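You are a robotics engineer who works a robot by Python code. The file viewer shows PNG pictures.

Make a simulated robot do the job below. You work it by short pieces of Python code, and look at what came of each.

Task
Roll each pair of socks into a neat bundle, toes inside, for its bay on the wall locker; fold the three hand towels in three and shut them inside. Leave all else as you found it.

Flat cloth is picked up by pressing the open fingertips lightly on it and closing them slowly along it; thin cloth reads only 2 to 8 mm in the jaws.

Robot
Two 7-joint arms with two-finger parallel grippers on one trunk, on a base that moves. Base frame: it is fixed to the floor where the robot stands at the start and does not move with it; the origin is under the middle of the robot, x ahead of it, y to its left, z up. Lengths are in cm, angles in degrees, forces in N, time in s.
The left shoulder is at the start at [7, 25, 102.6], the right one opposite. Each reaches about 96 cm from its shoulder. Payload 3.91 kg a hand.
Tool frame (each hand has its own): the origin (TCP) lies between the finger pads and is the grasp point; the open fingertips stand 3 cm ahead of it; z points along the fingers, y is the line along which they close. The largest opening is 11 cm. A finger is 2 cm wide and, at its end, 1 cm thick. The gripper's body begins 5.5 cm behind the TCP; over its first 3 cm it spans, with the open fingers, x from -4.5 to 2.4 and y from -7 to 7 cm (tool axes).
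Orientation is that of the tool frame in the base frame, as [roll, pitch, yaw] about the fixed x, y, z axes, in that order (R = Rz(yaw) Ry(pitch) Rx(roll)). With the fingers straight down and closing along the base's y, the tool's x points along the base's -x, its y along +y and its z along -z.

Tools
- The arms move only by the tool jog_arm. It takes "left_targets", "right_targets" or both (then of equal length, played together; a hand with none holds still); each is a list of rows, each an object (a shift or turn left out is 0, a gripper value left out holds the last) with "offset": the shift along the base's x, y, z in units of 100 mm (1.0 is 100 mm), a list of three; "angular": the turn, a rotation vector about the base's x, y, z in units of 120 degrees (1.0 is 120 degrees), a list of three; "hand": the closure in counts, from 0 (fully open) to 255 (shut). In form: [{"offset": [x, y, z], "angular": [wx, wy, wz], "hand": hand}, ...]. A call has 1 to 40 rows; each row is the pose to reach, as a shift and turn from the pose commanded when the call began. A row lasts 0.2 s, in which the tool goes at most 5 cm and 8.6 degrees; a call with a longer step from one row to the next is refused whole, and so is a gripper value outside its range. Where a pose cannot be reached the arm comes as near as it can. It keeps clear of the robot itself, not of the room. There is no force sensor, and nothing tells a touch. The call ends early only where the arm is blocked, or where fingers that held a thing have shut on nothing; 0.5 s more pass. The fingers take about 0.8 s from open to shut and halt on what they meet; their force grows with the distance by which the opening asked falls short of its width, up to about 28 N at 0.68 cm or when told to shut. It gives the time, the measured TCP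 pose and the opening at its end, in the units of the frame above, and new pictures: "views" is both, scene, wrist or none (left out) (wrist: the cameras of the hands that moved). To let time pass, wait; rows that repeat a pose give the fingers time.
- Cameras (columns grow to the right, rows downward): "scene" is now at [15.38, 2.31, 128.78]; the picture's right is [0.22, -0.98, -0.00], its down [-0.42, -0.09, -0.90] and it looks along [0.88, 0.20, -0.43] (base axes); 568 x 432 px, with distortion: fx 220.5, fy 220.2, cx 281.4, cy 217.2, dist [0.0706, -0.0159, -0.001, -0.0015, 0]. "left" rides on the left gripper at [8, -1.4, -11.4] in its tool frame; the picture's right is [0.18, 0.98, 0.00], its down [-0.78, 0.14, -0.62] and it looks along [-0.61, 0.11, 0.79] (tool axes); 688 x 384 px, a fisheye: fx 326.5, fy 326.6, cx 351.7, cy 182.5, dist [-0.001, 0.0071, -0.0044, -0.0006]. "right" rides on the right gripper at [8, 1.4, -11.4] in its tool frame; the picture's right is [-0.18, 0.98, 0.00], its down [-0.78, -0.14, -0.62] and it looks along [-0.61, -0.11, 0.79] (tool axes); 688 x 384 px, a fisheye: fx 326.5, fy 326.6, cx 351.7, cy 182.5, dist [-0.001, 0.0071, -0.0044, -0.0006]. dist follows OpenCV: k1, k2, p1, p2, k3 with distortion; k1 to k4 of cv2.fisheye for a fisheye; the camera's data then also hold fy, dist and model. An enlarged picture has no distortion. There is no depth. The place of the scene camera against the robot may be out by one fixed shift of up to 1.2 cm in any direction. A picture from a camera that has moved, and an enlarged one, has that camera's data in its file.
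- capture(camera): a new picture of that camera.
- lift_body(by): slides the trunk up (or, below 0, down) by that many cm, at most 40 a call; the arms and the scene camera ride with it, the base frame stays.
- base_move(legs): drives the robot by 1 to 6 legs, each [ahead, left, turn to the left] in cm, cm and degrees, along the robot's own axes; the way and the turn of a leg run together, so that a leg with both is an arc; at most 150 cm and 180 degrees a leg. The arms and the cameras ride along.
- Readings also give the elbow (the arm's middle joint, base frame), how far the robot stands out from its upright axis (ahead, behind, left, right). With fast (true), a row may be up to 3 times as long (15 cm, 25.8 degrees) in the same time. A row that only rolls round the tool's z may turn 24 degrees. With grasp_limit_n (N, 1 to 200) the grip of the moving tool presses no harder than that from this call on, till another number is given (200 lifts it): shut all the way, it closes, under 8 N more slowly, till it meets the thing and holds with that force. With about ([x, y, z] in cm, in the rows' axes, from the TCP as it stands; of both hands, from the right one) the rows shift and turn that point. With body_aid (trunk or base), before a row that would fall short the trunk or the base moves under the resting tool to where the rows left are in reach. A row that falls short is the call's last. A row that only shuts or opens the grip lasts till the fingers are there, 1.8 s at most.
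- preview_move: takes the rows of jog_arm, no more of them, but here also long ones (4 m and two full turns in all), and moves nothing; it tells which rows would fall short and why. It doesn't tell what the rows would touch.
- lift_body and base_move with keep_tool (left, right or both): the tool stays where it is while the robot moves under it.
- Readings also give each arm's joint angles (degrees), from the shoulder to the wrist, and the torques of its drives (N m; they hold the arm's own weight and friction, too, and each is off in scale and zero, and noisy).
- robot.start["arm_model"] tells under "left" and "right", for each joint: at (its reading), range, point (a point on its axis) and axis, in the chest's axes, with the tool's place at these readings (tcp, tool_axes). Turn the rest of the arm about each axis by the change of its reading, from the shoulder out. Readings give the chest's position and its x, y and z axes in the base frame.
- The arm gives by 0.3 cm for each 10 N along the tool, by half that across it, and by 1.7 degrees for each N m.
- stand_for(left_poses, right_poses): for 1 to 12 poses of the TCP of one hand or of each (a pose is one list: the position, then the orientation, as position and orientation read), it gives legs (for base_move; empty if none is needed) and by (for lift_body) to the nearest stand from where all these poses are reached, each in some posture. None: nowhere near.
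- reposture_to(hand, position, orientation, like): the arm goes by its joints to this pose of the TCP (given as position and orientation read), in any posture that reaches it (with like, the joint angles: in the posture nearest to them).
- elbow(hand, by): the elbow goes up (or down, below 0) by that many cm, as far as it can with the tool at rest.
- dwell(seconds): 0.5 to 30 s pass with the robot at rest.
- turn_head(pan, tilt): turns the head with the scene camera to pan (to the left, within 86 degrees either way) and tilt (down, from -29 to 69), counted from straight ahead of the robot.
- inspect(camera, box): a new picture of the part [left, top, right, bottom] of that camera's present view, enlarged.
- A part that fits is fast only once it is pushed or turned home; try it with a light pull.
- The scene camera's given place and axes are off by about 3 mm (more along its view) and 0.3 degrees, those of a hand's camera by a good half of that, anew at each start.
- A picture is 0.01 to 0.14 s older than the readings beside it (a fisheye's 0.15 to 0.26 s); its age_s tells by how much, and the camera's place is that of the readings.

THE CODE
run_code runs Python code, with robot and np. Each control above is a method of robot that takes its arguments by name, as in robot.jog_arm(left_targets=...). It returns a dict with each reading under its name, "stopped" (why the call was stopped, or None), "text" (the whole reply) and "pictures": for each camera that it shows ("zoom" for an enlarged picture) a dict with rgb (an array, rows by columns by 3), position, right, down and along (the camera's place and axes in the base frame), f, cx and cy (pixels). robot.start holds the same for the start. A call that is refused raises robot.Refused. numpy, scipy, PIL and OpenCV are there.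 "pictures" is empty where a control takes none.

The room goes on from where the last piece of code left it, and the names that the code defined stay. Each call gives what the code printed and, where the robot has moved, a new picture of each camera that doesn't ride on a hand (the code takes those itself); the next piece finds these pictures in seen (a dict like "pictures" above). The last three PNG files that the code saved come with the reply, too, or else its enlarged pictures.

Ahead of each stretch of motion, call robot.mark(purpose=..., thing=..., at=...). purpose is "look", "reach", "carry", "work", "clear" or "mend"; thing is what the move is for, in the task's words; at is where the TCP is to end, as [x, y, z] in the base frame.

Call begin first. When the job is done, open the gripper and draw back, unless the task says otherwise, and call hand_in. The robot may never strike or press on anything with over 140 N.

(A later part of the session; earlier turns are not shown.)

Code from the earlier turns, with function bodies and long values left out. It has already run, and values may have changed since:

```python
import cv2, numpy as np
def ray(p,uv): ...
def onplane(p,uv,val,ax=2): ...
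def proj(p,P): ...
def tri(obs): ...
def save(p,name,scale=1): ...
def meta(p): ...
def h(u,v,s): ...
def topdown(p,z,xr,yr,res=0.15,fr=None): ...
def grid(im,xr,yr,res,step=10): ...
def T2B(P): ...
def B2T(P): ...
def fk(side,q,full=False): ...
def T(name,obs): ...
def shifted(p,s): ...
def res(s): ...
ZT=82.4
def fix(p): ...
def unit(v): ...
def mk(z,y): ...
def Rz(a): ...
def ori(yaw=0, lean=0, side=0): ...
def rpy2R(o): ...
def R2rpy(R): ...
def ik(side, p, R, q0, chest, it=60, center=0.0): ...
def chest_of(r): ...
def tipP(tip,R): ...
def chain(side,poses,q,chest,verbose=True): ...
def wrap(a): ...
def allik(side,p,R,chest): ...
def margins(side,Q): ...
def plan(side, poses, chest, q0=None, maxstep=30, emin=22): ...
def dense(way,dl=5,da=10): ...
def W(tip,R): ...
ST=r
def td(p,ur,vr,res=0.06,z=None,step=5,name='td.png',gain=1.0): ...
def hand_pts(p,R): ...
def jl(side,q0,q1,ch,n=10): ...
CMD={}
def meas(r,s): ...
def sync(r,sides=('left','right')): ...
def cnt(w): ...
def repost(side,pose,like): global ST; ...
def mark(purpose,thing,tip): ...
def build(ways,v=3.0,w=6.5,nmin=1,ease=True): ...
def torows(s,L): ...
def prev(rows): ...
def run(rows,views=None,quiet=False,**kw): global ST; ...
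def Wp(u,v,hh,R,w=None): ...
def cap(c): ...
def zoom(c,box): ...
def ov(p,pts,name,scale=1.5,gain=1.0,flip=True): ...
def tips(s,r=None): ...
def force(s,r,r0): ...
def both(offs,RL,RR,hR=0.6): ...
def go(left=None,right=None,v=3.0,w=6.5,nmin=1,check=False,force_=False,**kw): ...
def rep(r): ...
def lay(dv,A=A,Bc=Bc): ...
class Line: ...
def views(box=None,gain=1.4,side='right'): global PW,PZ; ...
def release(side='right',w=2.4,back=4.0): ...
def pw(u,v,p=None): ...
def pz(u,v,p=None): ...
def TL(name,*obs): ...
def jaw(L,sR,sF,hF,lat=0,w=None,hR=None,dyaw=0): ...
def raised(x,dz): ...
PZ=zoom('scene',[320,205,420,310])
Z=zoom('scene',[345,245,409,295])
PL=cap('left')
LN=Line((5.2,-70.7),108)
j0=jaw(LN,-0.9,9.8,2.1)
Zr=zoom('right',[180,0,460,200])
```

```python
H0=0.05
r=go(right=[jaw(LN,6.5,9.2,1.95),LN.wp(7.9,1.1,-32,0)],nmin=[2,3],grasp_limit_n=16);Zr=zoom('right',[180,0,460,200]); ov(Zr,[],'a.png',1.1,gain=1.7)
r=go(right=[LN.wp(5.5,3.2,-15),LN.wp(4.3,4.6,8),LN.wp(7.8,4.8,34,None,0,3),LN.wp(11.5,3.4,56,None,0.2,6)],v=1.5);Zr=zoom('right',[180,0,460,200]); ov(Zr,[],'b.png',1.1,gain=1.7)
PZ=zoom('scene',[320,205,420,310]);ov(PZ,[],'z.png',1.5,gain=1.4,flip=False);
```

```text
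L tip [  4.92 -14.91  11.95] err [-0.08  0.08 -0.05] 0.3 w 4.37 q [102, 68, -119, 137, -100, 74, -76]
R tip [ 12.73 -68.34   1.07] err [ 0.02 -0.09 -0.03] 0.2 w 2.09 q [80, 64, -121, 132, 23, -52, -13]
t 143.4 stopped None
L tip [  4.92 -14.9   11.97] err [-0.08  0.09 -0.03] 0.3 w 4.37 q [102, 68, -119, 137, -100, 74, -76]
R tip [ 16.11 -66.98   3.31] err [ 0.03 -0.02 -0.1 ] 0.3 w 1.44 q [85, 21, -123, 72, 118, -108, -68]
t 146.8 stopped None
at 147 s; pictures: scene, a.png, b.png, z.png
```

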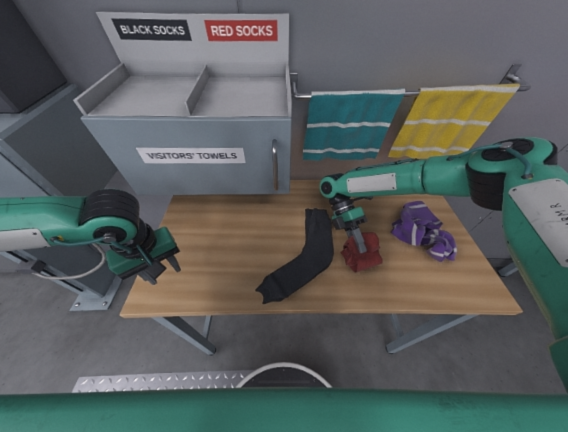

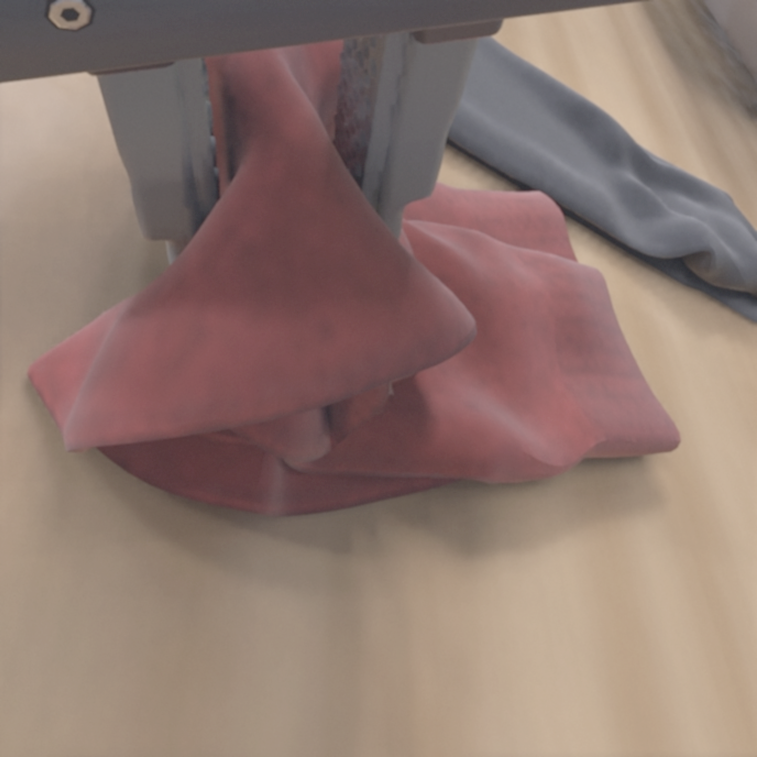

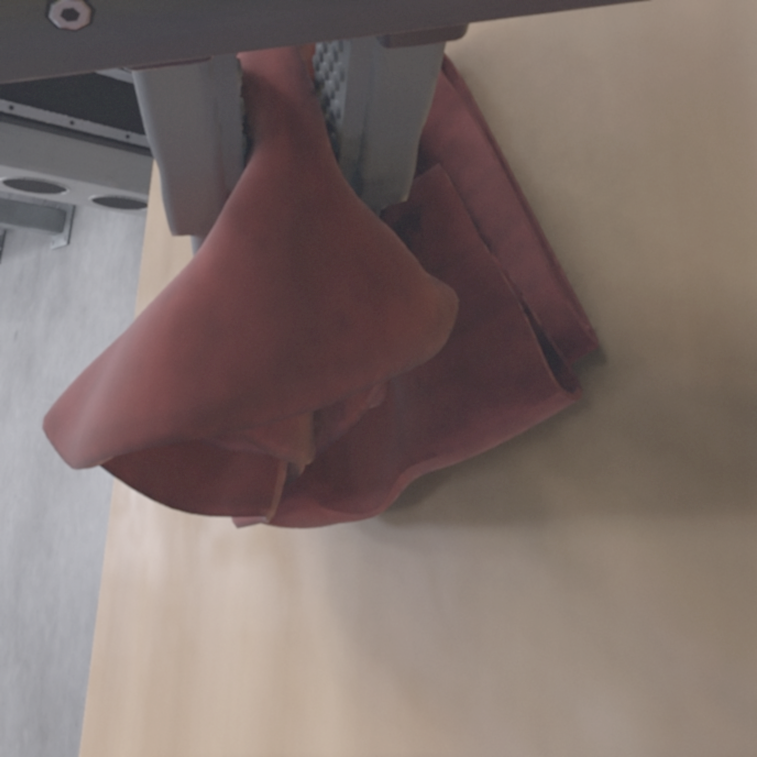

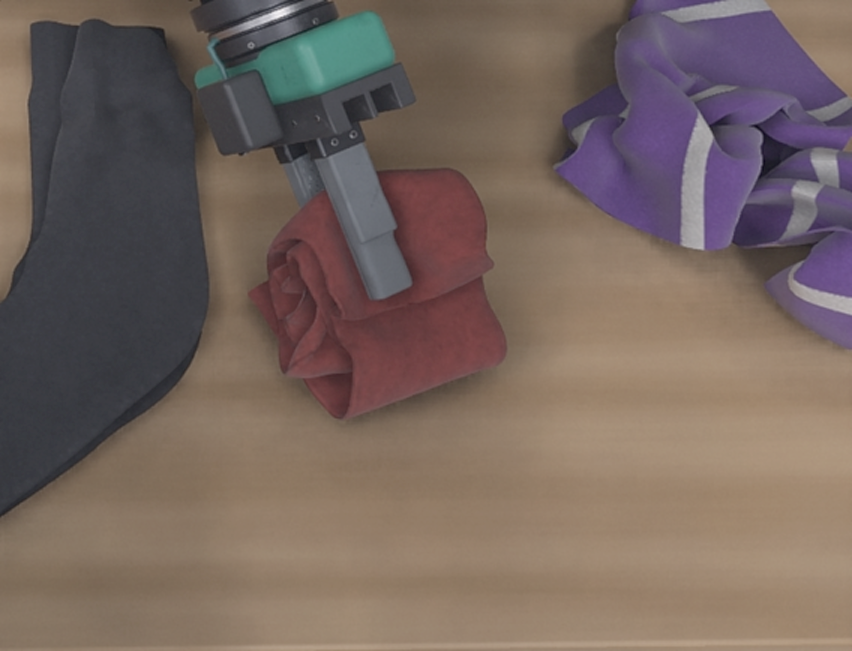

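```python
r=go(right=[LN.wp(11.5,2.7,56,None,0.2,6),LN.wp(11.9,3.5,56,4.4,0.2,6),LN.wp(16,5.6,54,4.4,0.6,6),LN.wp(15.5,10,35,6,0.4,4),LN.wp(11,12,5,9,0,2)],nmin=[1,3,3,1,1],v=2.5,grasp_limit_n=200);views([320,205,420,310])
Z=zoom('scene',[332,228,396,278]);ov(Z,[],'a.png',1.6,gain=1.8,flip=False);
```

```text
L tip [  4.89 -14.92  11.99] err [-0.12  0.07 -0.01] 0.3 w 4.37 q [102, 68, -119, 137, -100, 74, -76]
R tip [ 15.7  -67.37  11.95] err [ 0.02 -0.08 -0.05] 0.3 w 9.02 q [104, 48, -118, 116, 93, -74, -46]
t 150.7 stopped None
at 151 s; pictures: scene, r.png, z.png, a.png
```

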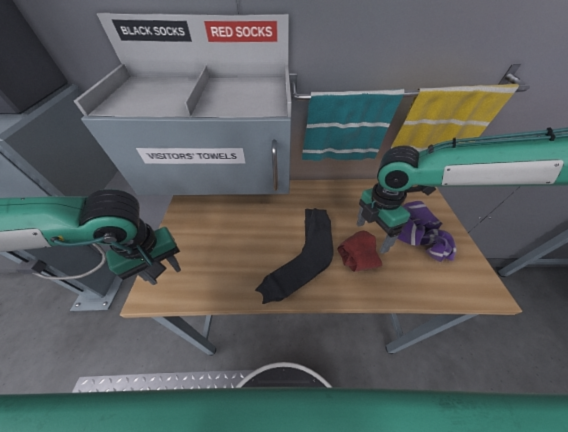

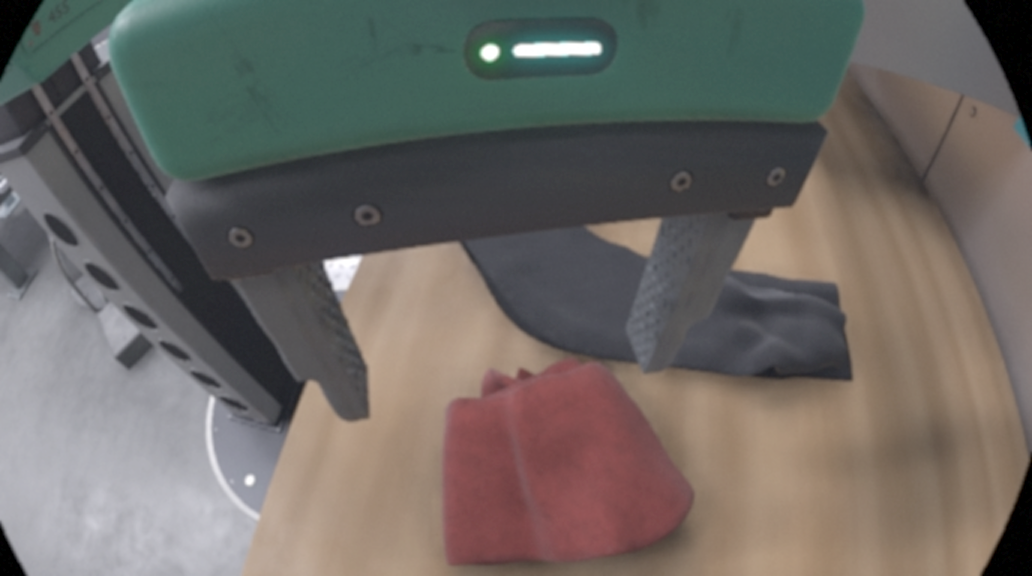

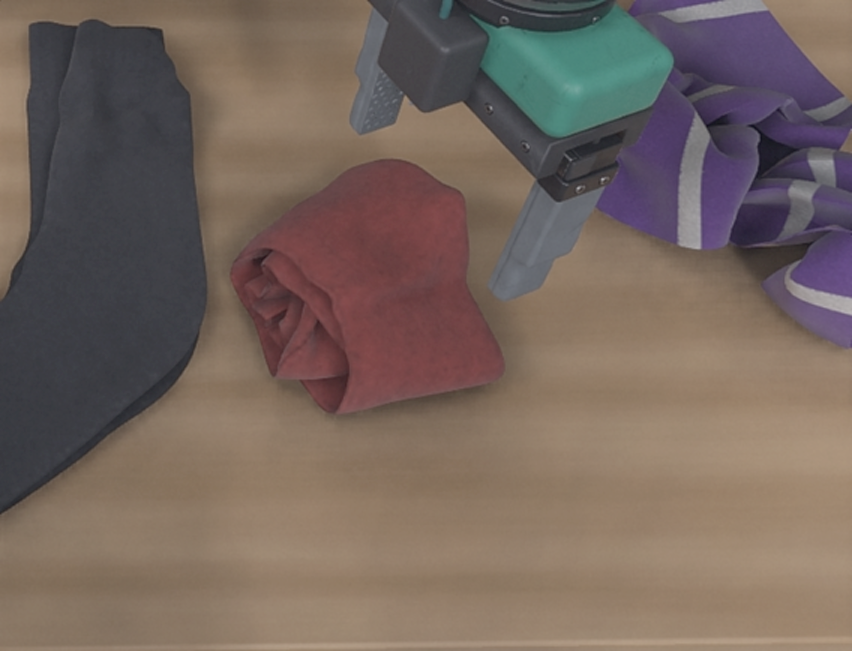

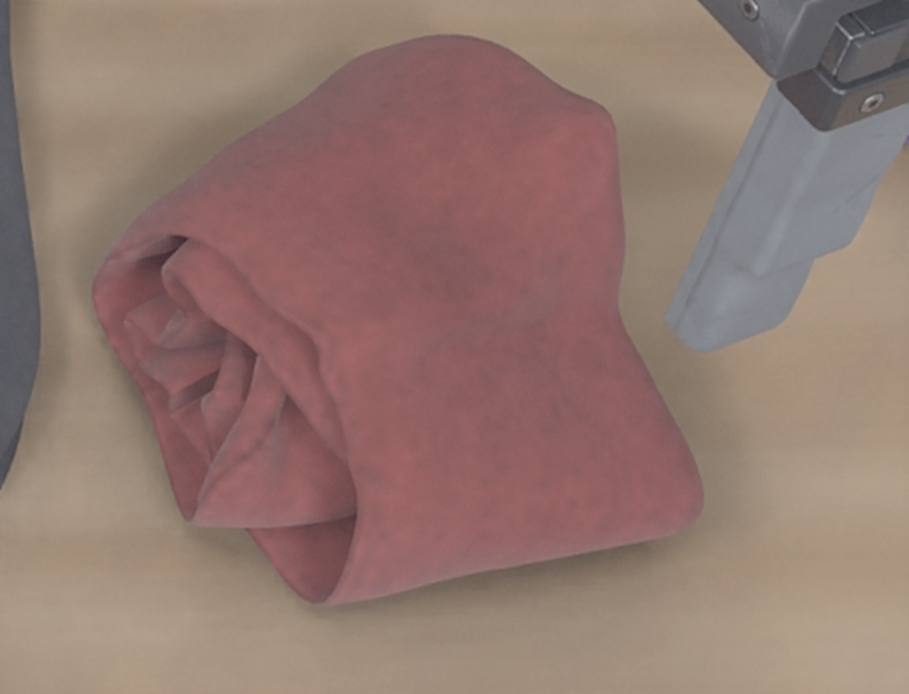

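```python
td(PZ,(5,30),(-80,-55),0.035,z=ZT+1.5,gain=1.5);td(PW,(5,30),(-80,-55),0.035,z=ZT+1.5,gain=1.5,name='td2.png');
TL('rear left',pw(449,404),pz(336,413));TL('rear right',pw(448,563),pz(503,377));TL('front right',pw(692,495),pz(390,160));TL('front left',pw(600,364),pz(233,268))
HB=121.0-ZT
ch=chest_of(ST)
m,path=plan('right',dense([(CMD['right'][0],CMD['right'][1]),W((17,-66,ZT),ori(110,25)),W((15,-64,ZT+20),ori(70,25)),W((18,-50,ZT+48),ori(25,25)),W((42,-36,ZT+HB+8),ori(10,25)),W((42,-33,ZT+HB),ori(10,25))]),ch,q0=np.array(ST['right_joint angles']))
print(m);print(None if path is None else path[::4])
```

```text
rear left [ 10.9 -64.3  83.3] loc [7.4 4.4 0.9] [0.25, 0.25]
rear right [ 12.8 -73.1  83. ] loc [ 6.5 -4.7  0.6] [0.11, 0.11]
front right [ 23.9 -69.1  86.5] loc [18.3 -4.3  4.1] [0.4, 0.4]
front left [ 19.3 -60.7  83.4] loc [16.5  5.2  1. ] [0.34, 0.34]
19.527836264632782
[[  89.5    51.44 -100.33  115.53   88.16  -84.51  -46.15]
 [  80.38   57.74 -103.79  108.16   99.75  -56.46  -59.12]
 [ 107.99   63.44 -112.42  126.15   97.11  -56.12  -11.09]
 [ 134.49   45.24 -115.9   123.53  107.47  -58.82   28.32]
 [ 138.04   26.63 -107.61  103.05  113.33  -71.32   49.32]
 [ 116.4     5.58  -92.48   64.27   95.16  -84.57   46.61]]
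at 151 s; pictures: td.png, td2.png
```

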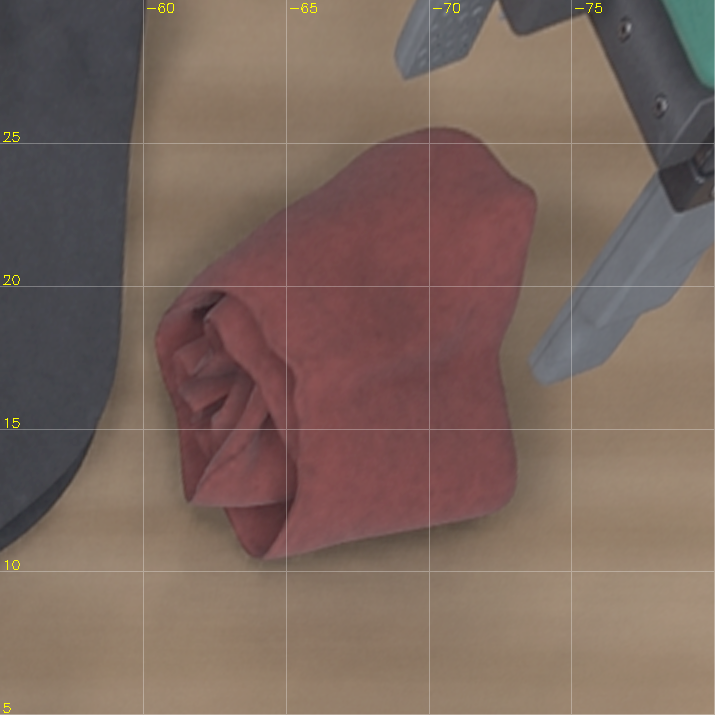

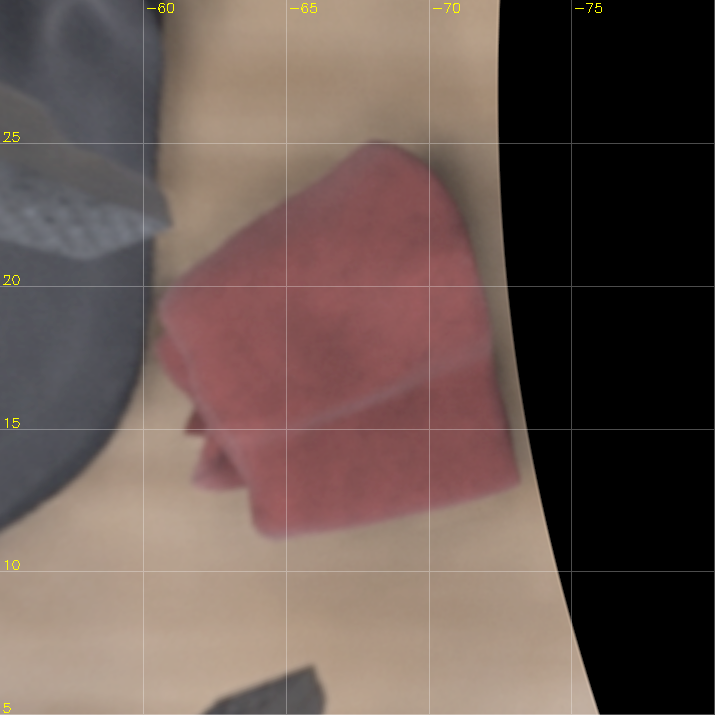

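```python
LN=Line((5.2,-70.7),110);RC=ori(110,25)
c=np.array([16.75,-65.0])
def along(tip,R,k): return np.array(tip,float)-k*R[:,2]
t0=np.array([*c,0.5])
mark('reach','red socks (bundle)',(*c,ZT+3))
r=go(right=[Wp(*along(t0,RC,6.5),RC,11),Wp(*t0,RC,11)],v=[2.5,1.2],grasp_limit_n=200);Zr=zoom('right',[150,0,490,230]); ov(Zr,[],'a.png',1.1,gain=1.7)
```

```text
L tip [  4.89 -14.92  11.97] err [-0.12  0.07 -0.03] 0.3 w 4.37 q [102, 68, -119, 137, -100, 74, -76]
R tip [ 16.72 -65.11   0.56] err [-0.01 -0.11  0.06] 0.4 w 10.93 q [86, 52, -116, 103, 106, -51, -71]
t 153.1 stopped None
at 153 s; pictures: scene, a.png
```

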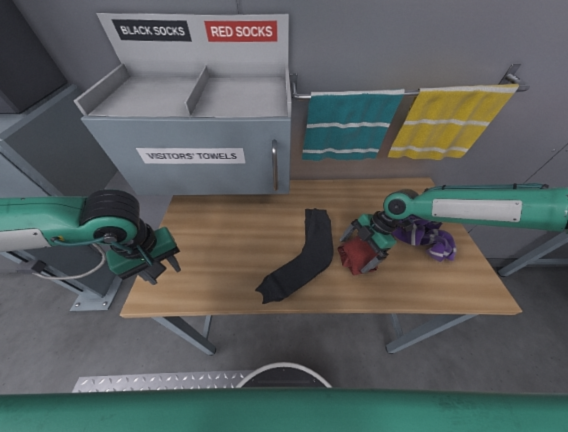

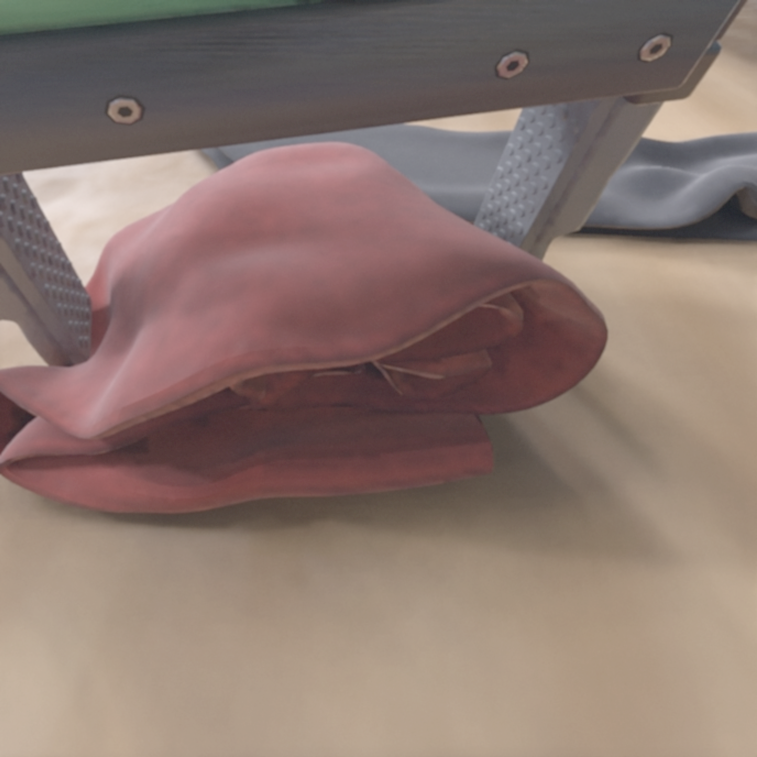

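```python
mark('carry','red socks (bundle to its bay)',(42,-33,124))
t1=t0+[0,0,0.15]
r=go(right=[Wp(*t1,RC,7),Wp(*(t1+[0,0,0.05]),RC,0)],nmin=[1,1],grasp_limit_n=8);Zr=zoom('right',[150,0,490,230]); ov(Zr,[],'a.png',1.1,gain=1.7)
r=go(right=[Wp(15.5,-65.5,7,RC),Wp(15,-65,14,ori(95,25))],v=2.0);Zr=zoom('right',[150,0,490,230]); ov(Zr,[],'b.png',1.1,gain=1.7)
PZ=zoom('scene',[320,190,440,300]);ov(PZ,[],'z.png',1.5,gain=1.4,flip=False);
```

```text
L tip [  4.91 -14.91  11.97] err [-0.09  0.08 -0.03] 0.3 w 4.37 q [102, 68, -119, 137, -100, 74, -76]
R tip [ 16.79 -65.08   0.67] err [ 0.06 -0.08 -0.03] 0.4 w 3.4 q [85, 52, -116, 104, 106, -51, -71]
t 158.9 stopped None
L tip [  4.91 -14.92  11.97] err [-0.09  0.07 -0.03] 0.3 w 4.37 q [102, 68, -119, 137, -101, 74, -76]
R tip [ 14.98 -65.1   13.87] err [-0.02 -0.12 -0.14] 0.4 w 2.3 q [99, 62, -113, 118, 105, -56, -47]
t 161.7 stopped None
at 162 s; pictures: scene, a.png, b.png, z.png
```

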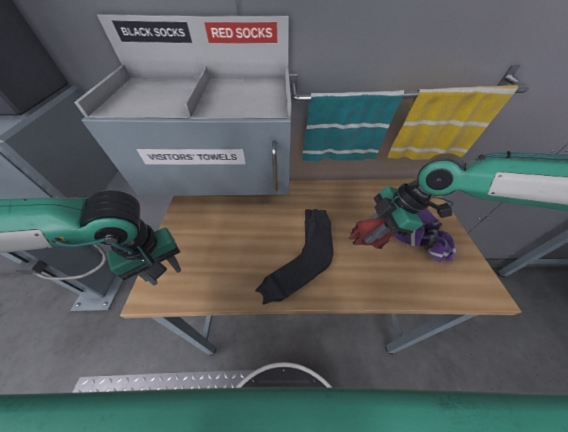

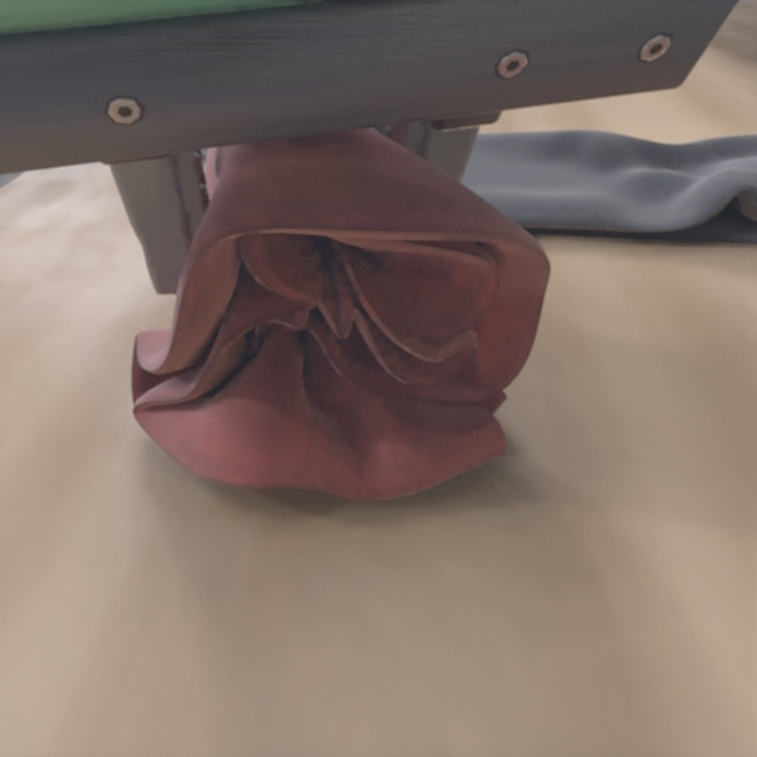

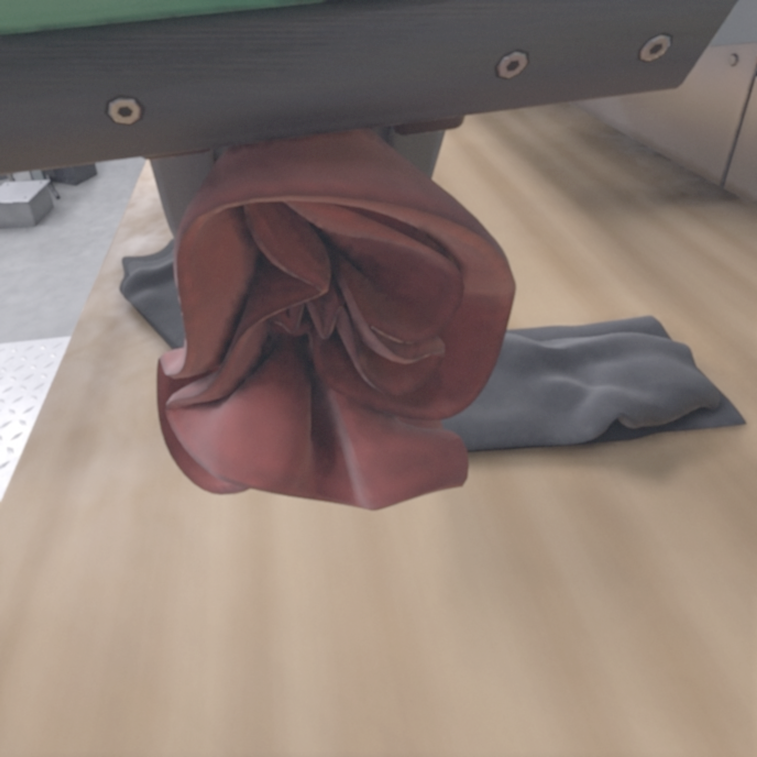

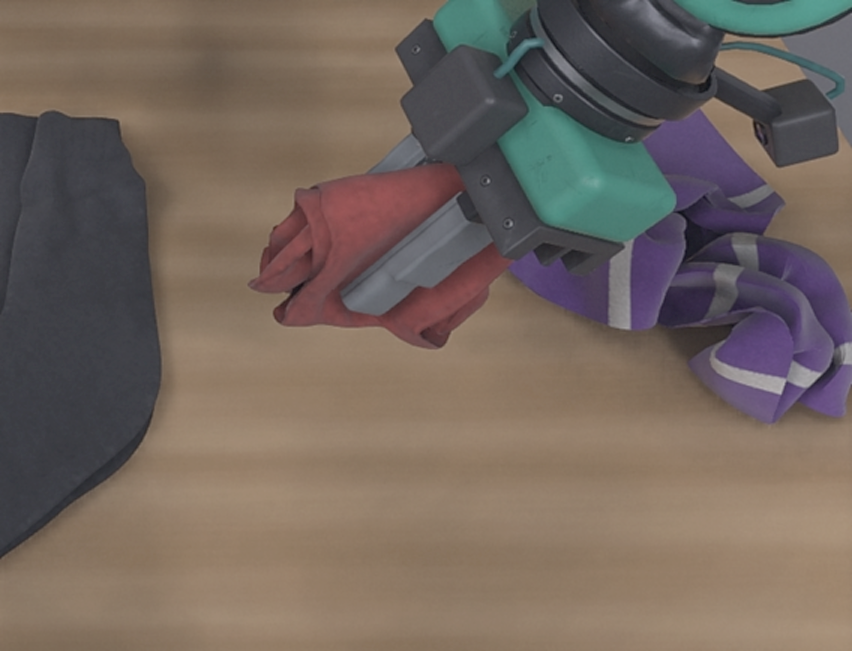

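```python
RB=ori(8,25)
Rw=[Wp(15,-61,28,ori(62,25)),Wp(19,-50,HB+8,ori(28,25)),Wp(34,-37.5,HB+9,RB),Wp(42.5,-33.7,HB+3,RB)]
r=go(right=Rw,v=[3.5,3.5,3.5,2]);views([180,50,320,150])
```

```text
L tip [  4.9  -14.91  11.97] err [-0.1   0.08 -0.03] 0.3 w 4.37 q [102, 68, -119, 137, -100, 74, -75]
R tip [ 42.49 -33.75  41.56] err [-0.   -0.03 -0.04] 0.3 w 2.14 q [118, -6, -109, 51, 107, -75, 46]
t 170.3 stopped None
at 171 s; pictures: scene, r.png, z.png
```

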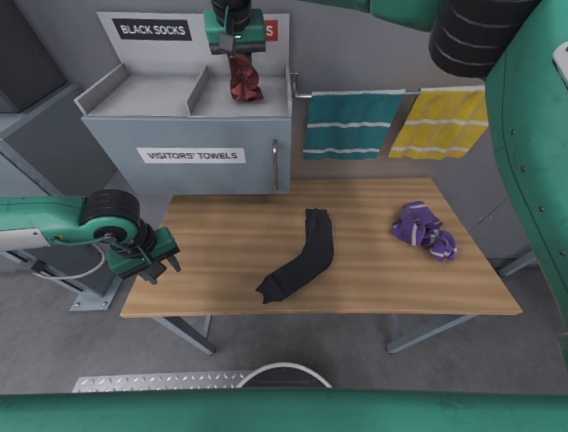

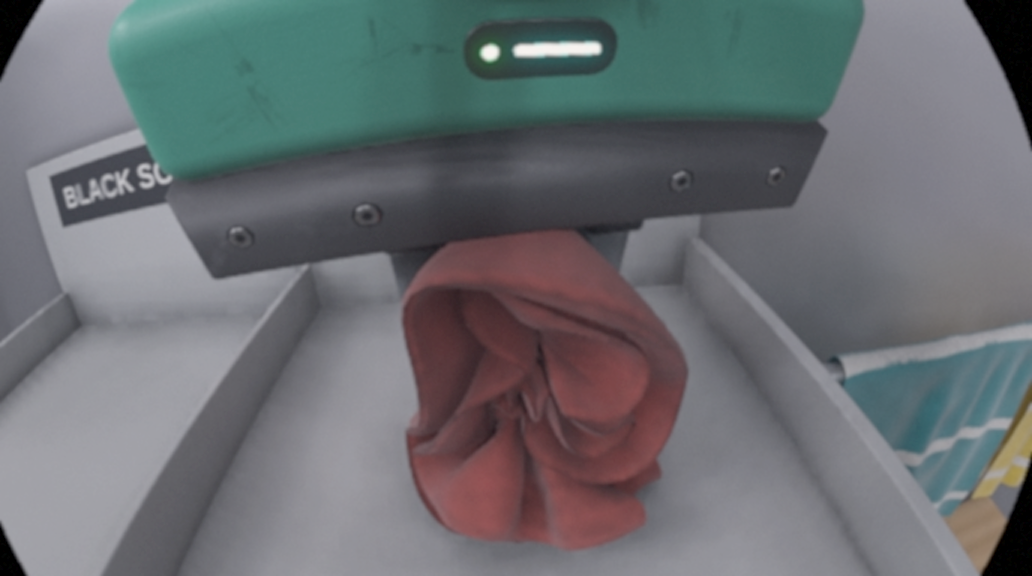

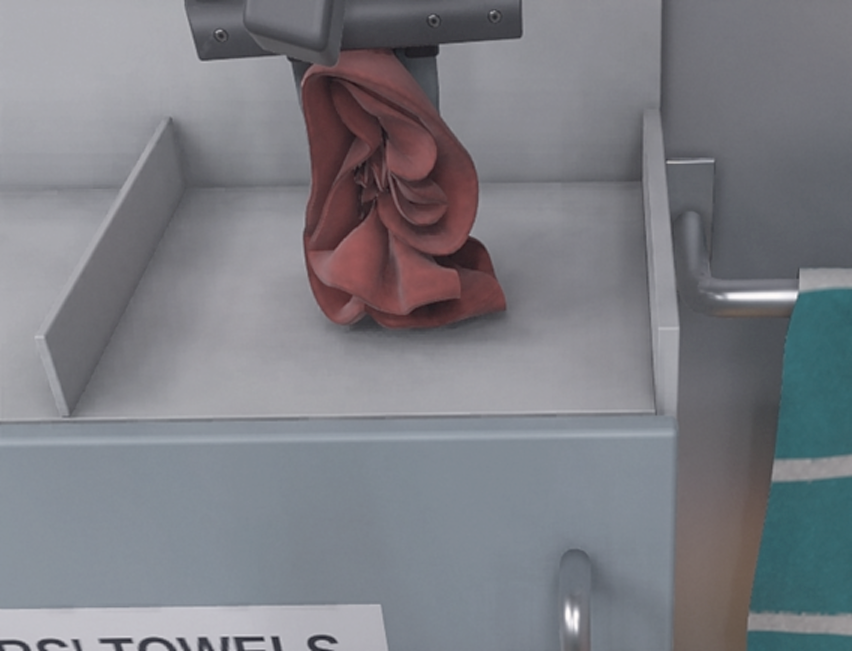

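```python
RB2=ori(8,25,10)
r=go(right=[Wp(43,-33.4,HB+1.1,RB2)],v=1.0,quiet=True)
mark('clear','red socks (bundle)',(30,-36,134))
r=go(right=[Wp(43,-33.6,HB+1.25,RB2,4.5),Wp(43,-34,HB+1.6,RB2,8.5),Wp(43,-34,HB+1.7,RB2,10.8)],nmin=[2,3,1],grasp_limit_n=200);Zr=zoom('right',[150,0,490,230]); ov(Zr,[],'a.png',1.1,gain=1.7)
r=go(right=[Wp(40.5,-34,HB+8,RB2),Wp(27,-42,HB+11,ori(15,22))],v=3);views([180,50,320,150])
```

```text
L tip [  4.92 -14.9   11.97] err [-0.08  0.09 -0.03] 0.3 w 4.37 q [102, 68, -119, 137, -100, 74, -76]
R tip [ 43.07 -34.1   40.23] err [ 0.07 -0.09 -0.07] 0.2 w 10.75 q [115, 0, -106, 56, 107, -68, 48]
t 174.3 stopped None
L tip [  4.92 -14.9   11.96] err [-0.08  0.09 -0.04] 0.3 w 4.37 q [102, 68, -119, 137, -100, 74, -76]
R tip [ 26.95 -42.15  49.64] err [-0.05 -0.15  0.04] 0.1 w 10.75 q [132, 15, -103, 87, 113, -79, 53]
t 177.0 stopped None
at 177 s; pictures: scene, a.png, r.png, z.png
```

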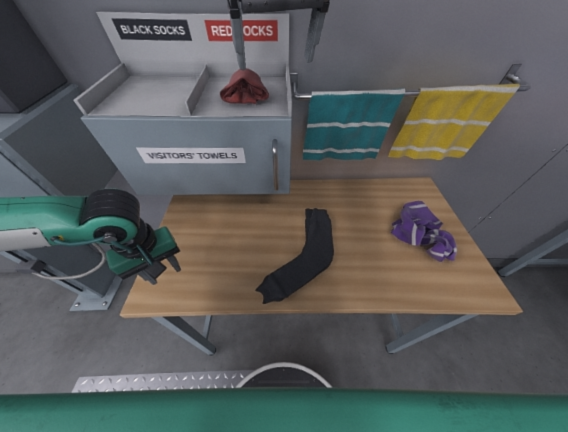

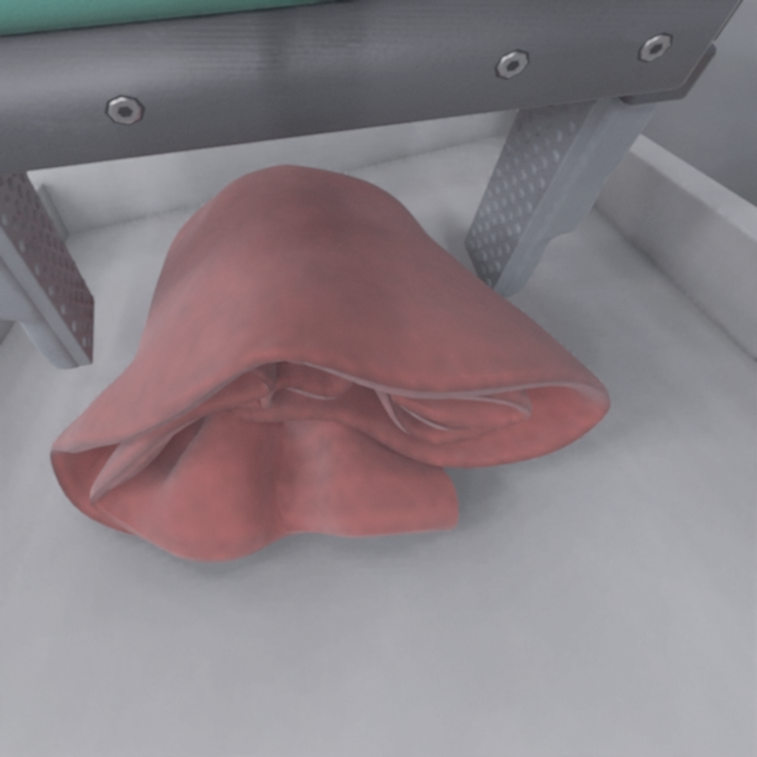

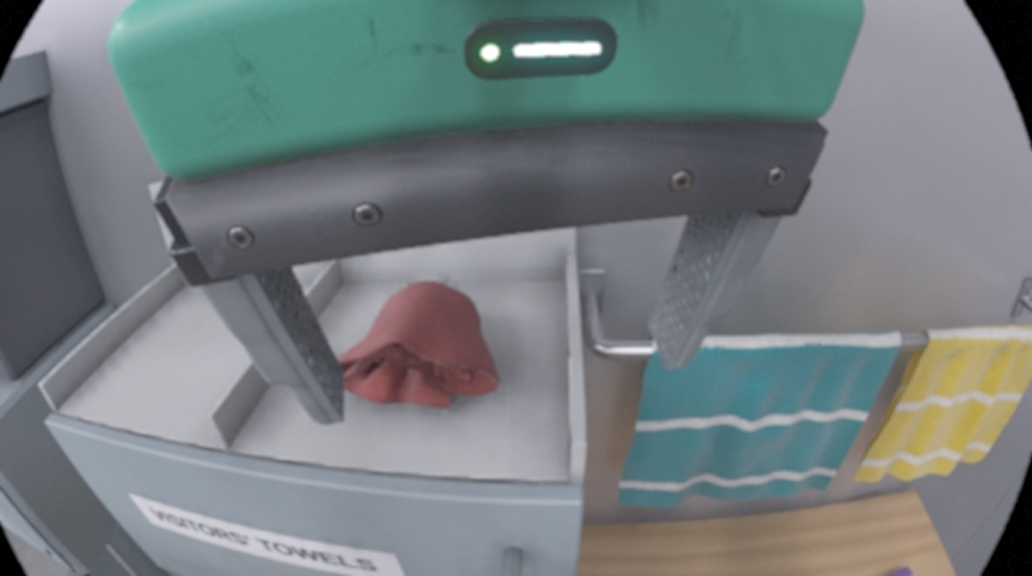

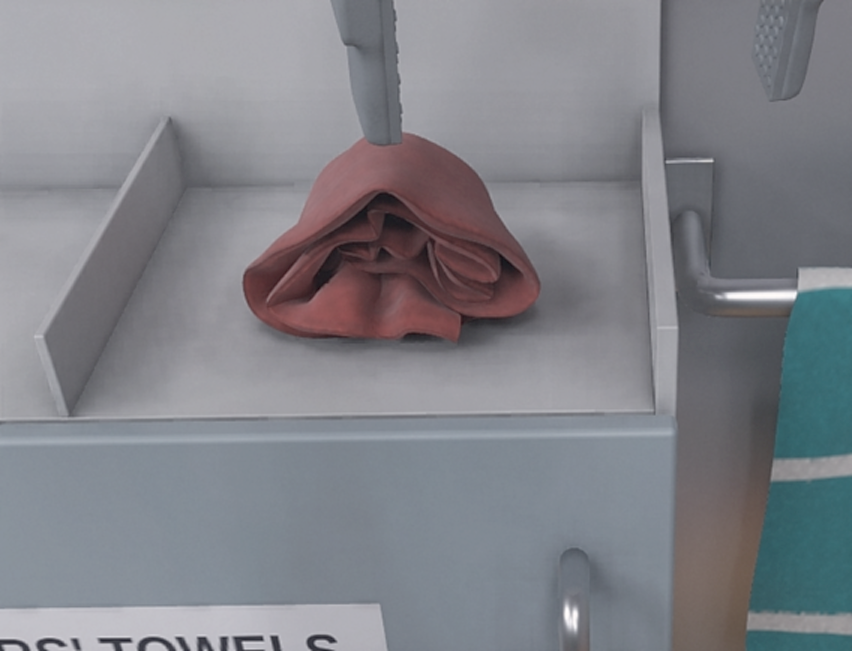

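```python
Z=zoom('scene',[213,66,277,112]);ov(Z,[],'a.png',2,gain=2.0,flip=False);ZS=Z
Zr=zoom('right',[335,95,470,205]); ov(Zr,[],'b.png',1.3,gain=1.7)
Z=zoom('scene',[240,195,360,315]); td(Z,(-3,42),(-68,-28),0.05,gain=1.9);
```

```text
at 177 s; pictures: a.png, b.png, td.png
```

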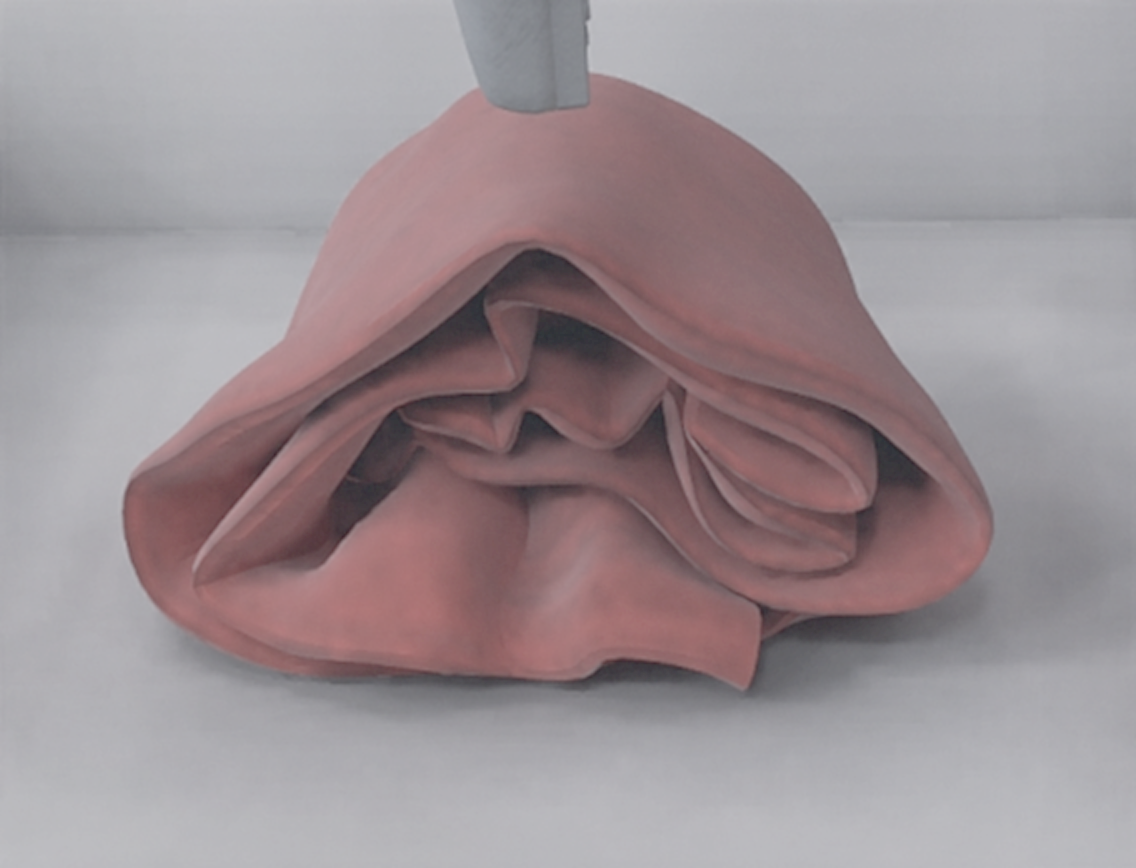

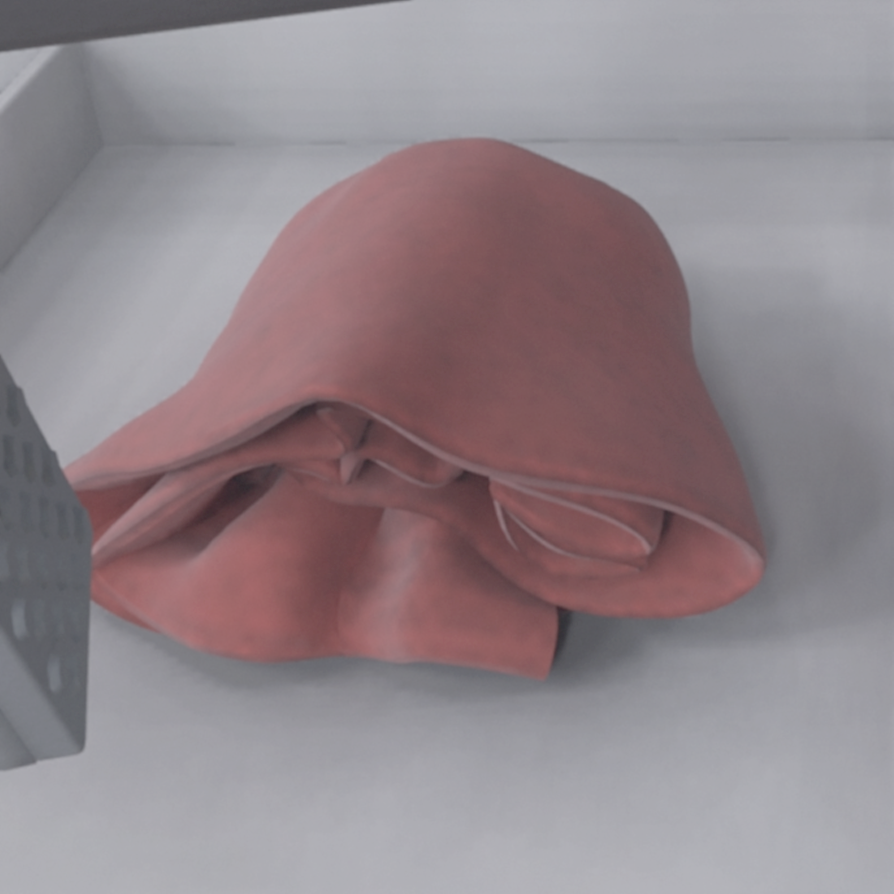

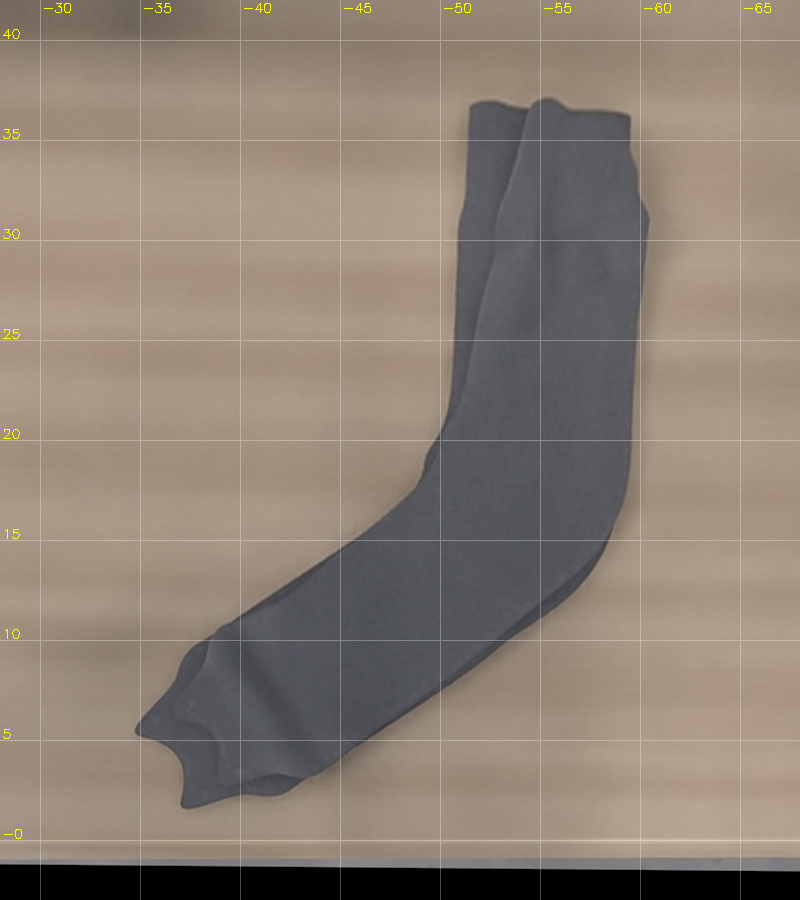

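```python
LN=Line((3.5,-35.9),35.5)
Rw=[Wp(15,-45,HB+2,ori(25,12),6),LN.wp(5,14,0,3.6),LN.wp(3.35,2,0),LN.wp(3.35,0.02,0)]
mark('reach','black socks (toes)',Rw[-1][0])
r=go(right=Rw,v=[4,4,3,0.9]);Zr=zoom('right',[180,0,460,200]); ov(Zr,[],'a.png',1.1,gain=2.2)
```

```text
L tip [  4.9  -14.91  11.99] err [-0.1   0.07 -0.01] 0.3 w 4.37 q [102, 68, -119, 137, -100, 74, -76]
R tip [  5.33 -38.72   0.2 ] err [-0.12 -0.1   0.18] 0.1 w 3.55 q [97, 0, -128, 110, 83, -53, 75]
t 180.7 stopped None
at 181 s; pictures: scene, a.png
```

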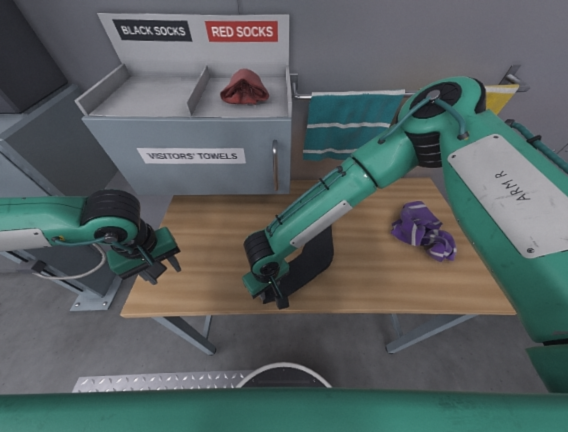

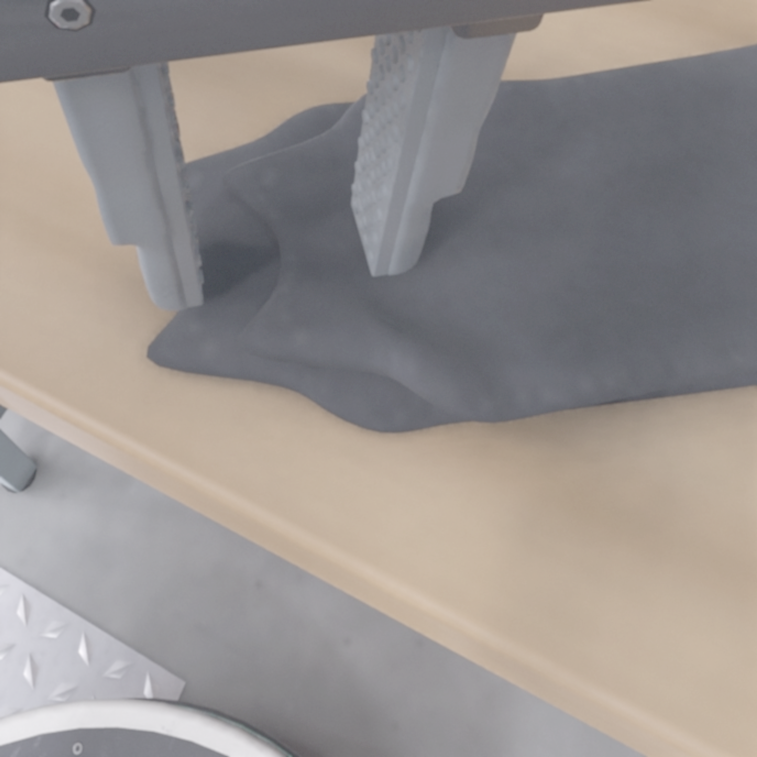

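```python
mark('work','black socks (roll)',LN.wp(12.8,2.4,48)[0])
r=go(right=[LN.wp(3.35,-0.05,-2.5),LN.wp(4.7,-0.03,-4,0)],nmin=[1,6],quiet=True);Zr=zoom('right',[180,0,460,200]); ov(Zr,[],'a.png',1.1,gain=2.2);print(r['right_width'])
r=go(right=[LN.wp(5.3,2.0,4),LN.wp(7.2,3.8,17)],v=1.5);Zr=zoom('right',[180,0,460,200]); ov(Zr,[],'b.png',1.1,gain=2.2)
PZ=zoom('scene',[235,240,335,320]);ov(PZ,[],'z.png',1.5,gain=2,flip=False);
```

```text
0.22
L tip [  4.92 -14.9   11.96] err [-0.08  0.09 -0.04] 0.3 w 4.37 q [102, 68, -119, 137, -100, 74, -76]
R tip [  7.74 -41.91   3.73] err [ 0.05 -0.14 -0.07] 0.2 w 0.22 q [96, 17, -123, 112, 95, -45, 53]
t 184.4 stopped None
at 184 s; pictures: scene, a.png, b.png, z.png
```

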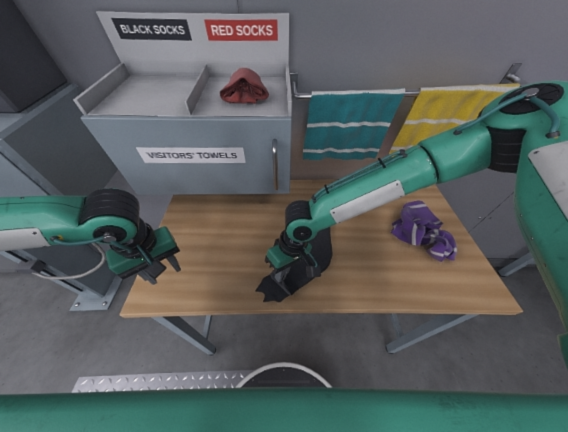

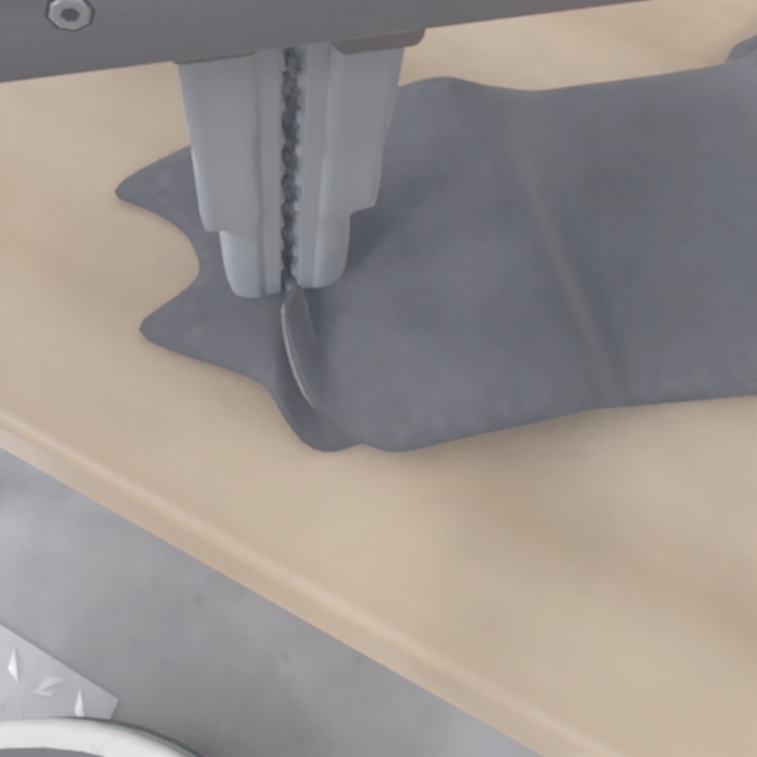

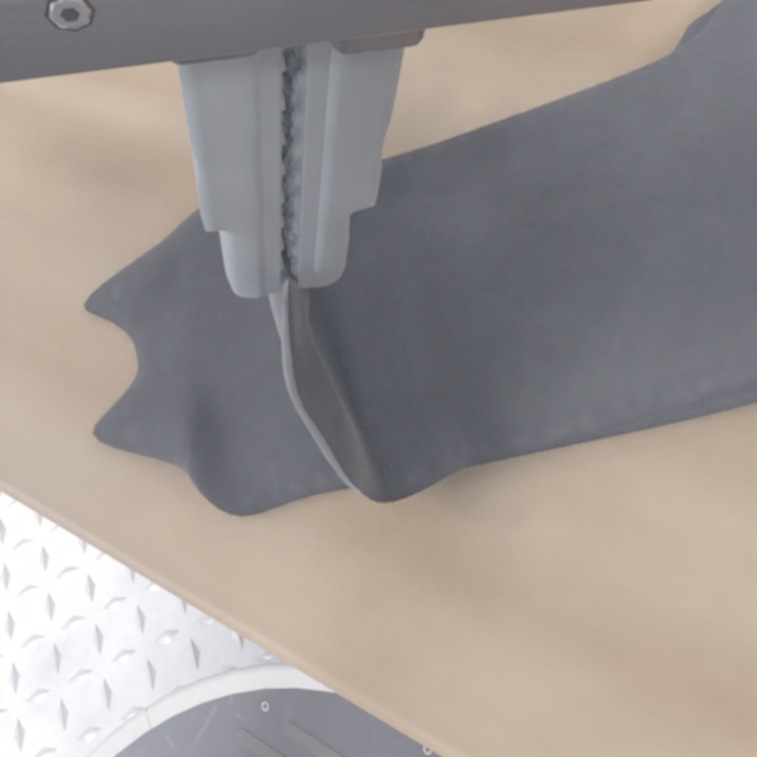

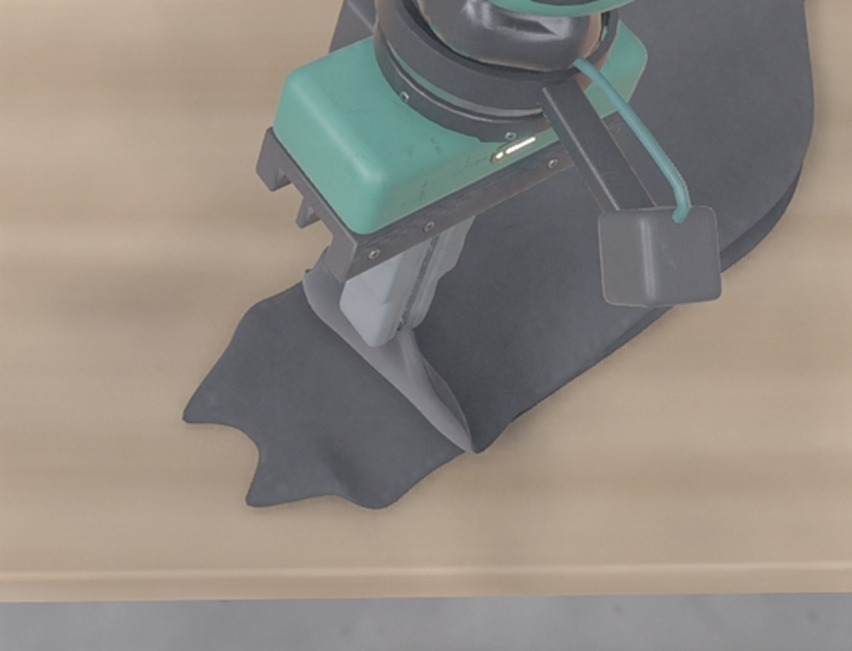

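```python
r=go(right=[LN.wp(9.8,3.7,32),LN.wp(11.8,2.1,46)],v=1.5,quiet=True);Zr=zoom('right',[180,0,460,200]); ov(Zr,[],'a.png',1.1,gain=2.2)
r=go(right=release(w=2.0,back=3.5)+[LN.wp(9,6.5,12,3.2),LN.wp(4.0,3.0,0,3.3)],nmin=[2,2,1,1],v=2.5);Zr=zoom('right',[180,0,460,200]); ov(Zr,[],'b.png',1.1,gain=2.2)
td(cap('right'),(-2,20),(-55,-30),0.03,z=ZT+0.6,gain=2.2);
```

```text
L tip [  4.92 -15.    12.  ] err [-0.08 -0.02  0.  ] 0.4 w 4.37 q [102, 67, -119, 137, -100, 74, -75]
R tip [  5.82 -39.3    2.91] err [-0.02 -0.15 -0.09] 0.3 w 3.4 q [100, 1, -126, 112, 86, -53, 74]
t 189.6 stopped None
at 190 s; pictures: scene, a.png, b.png, td.png
```

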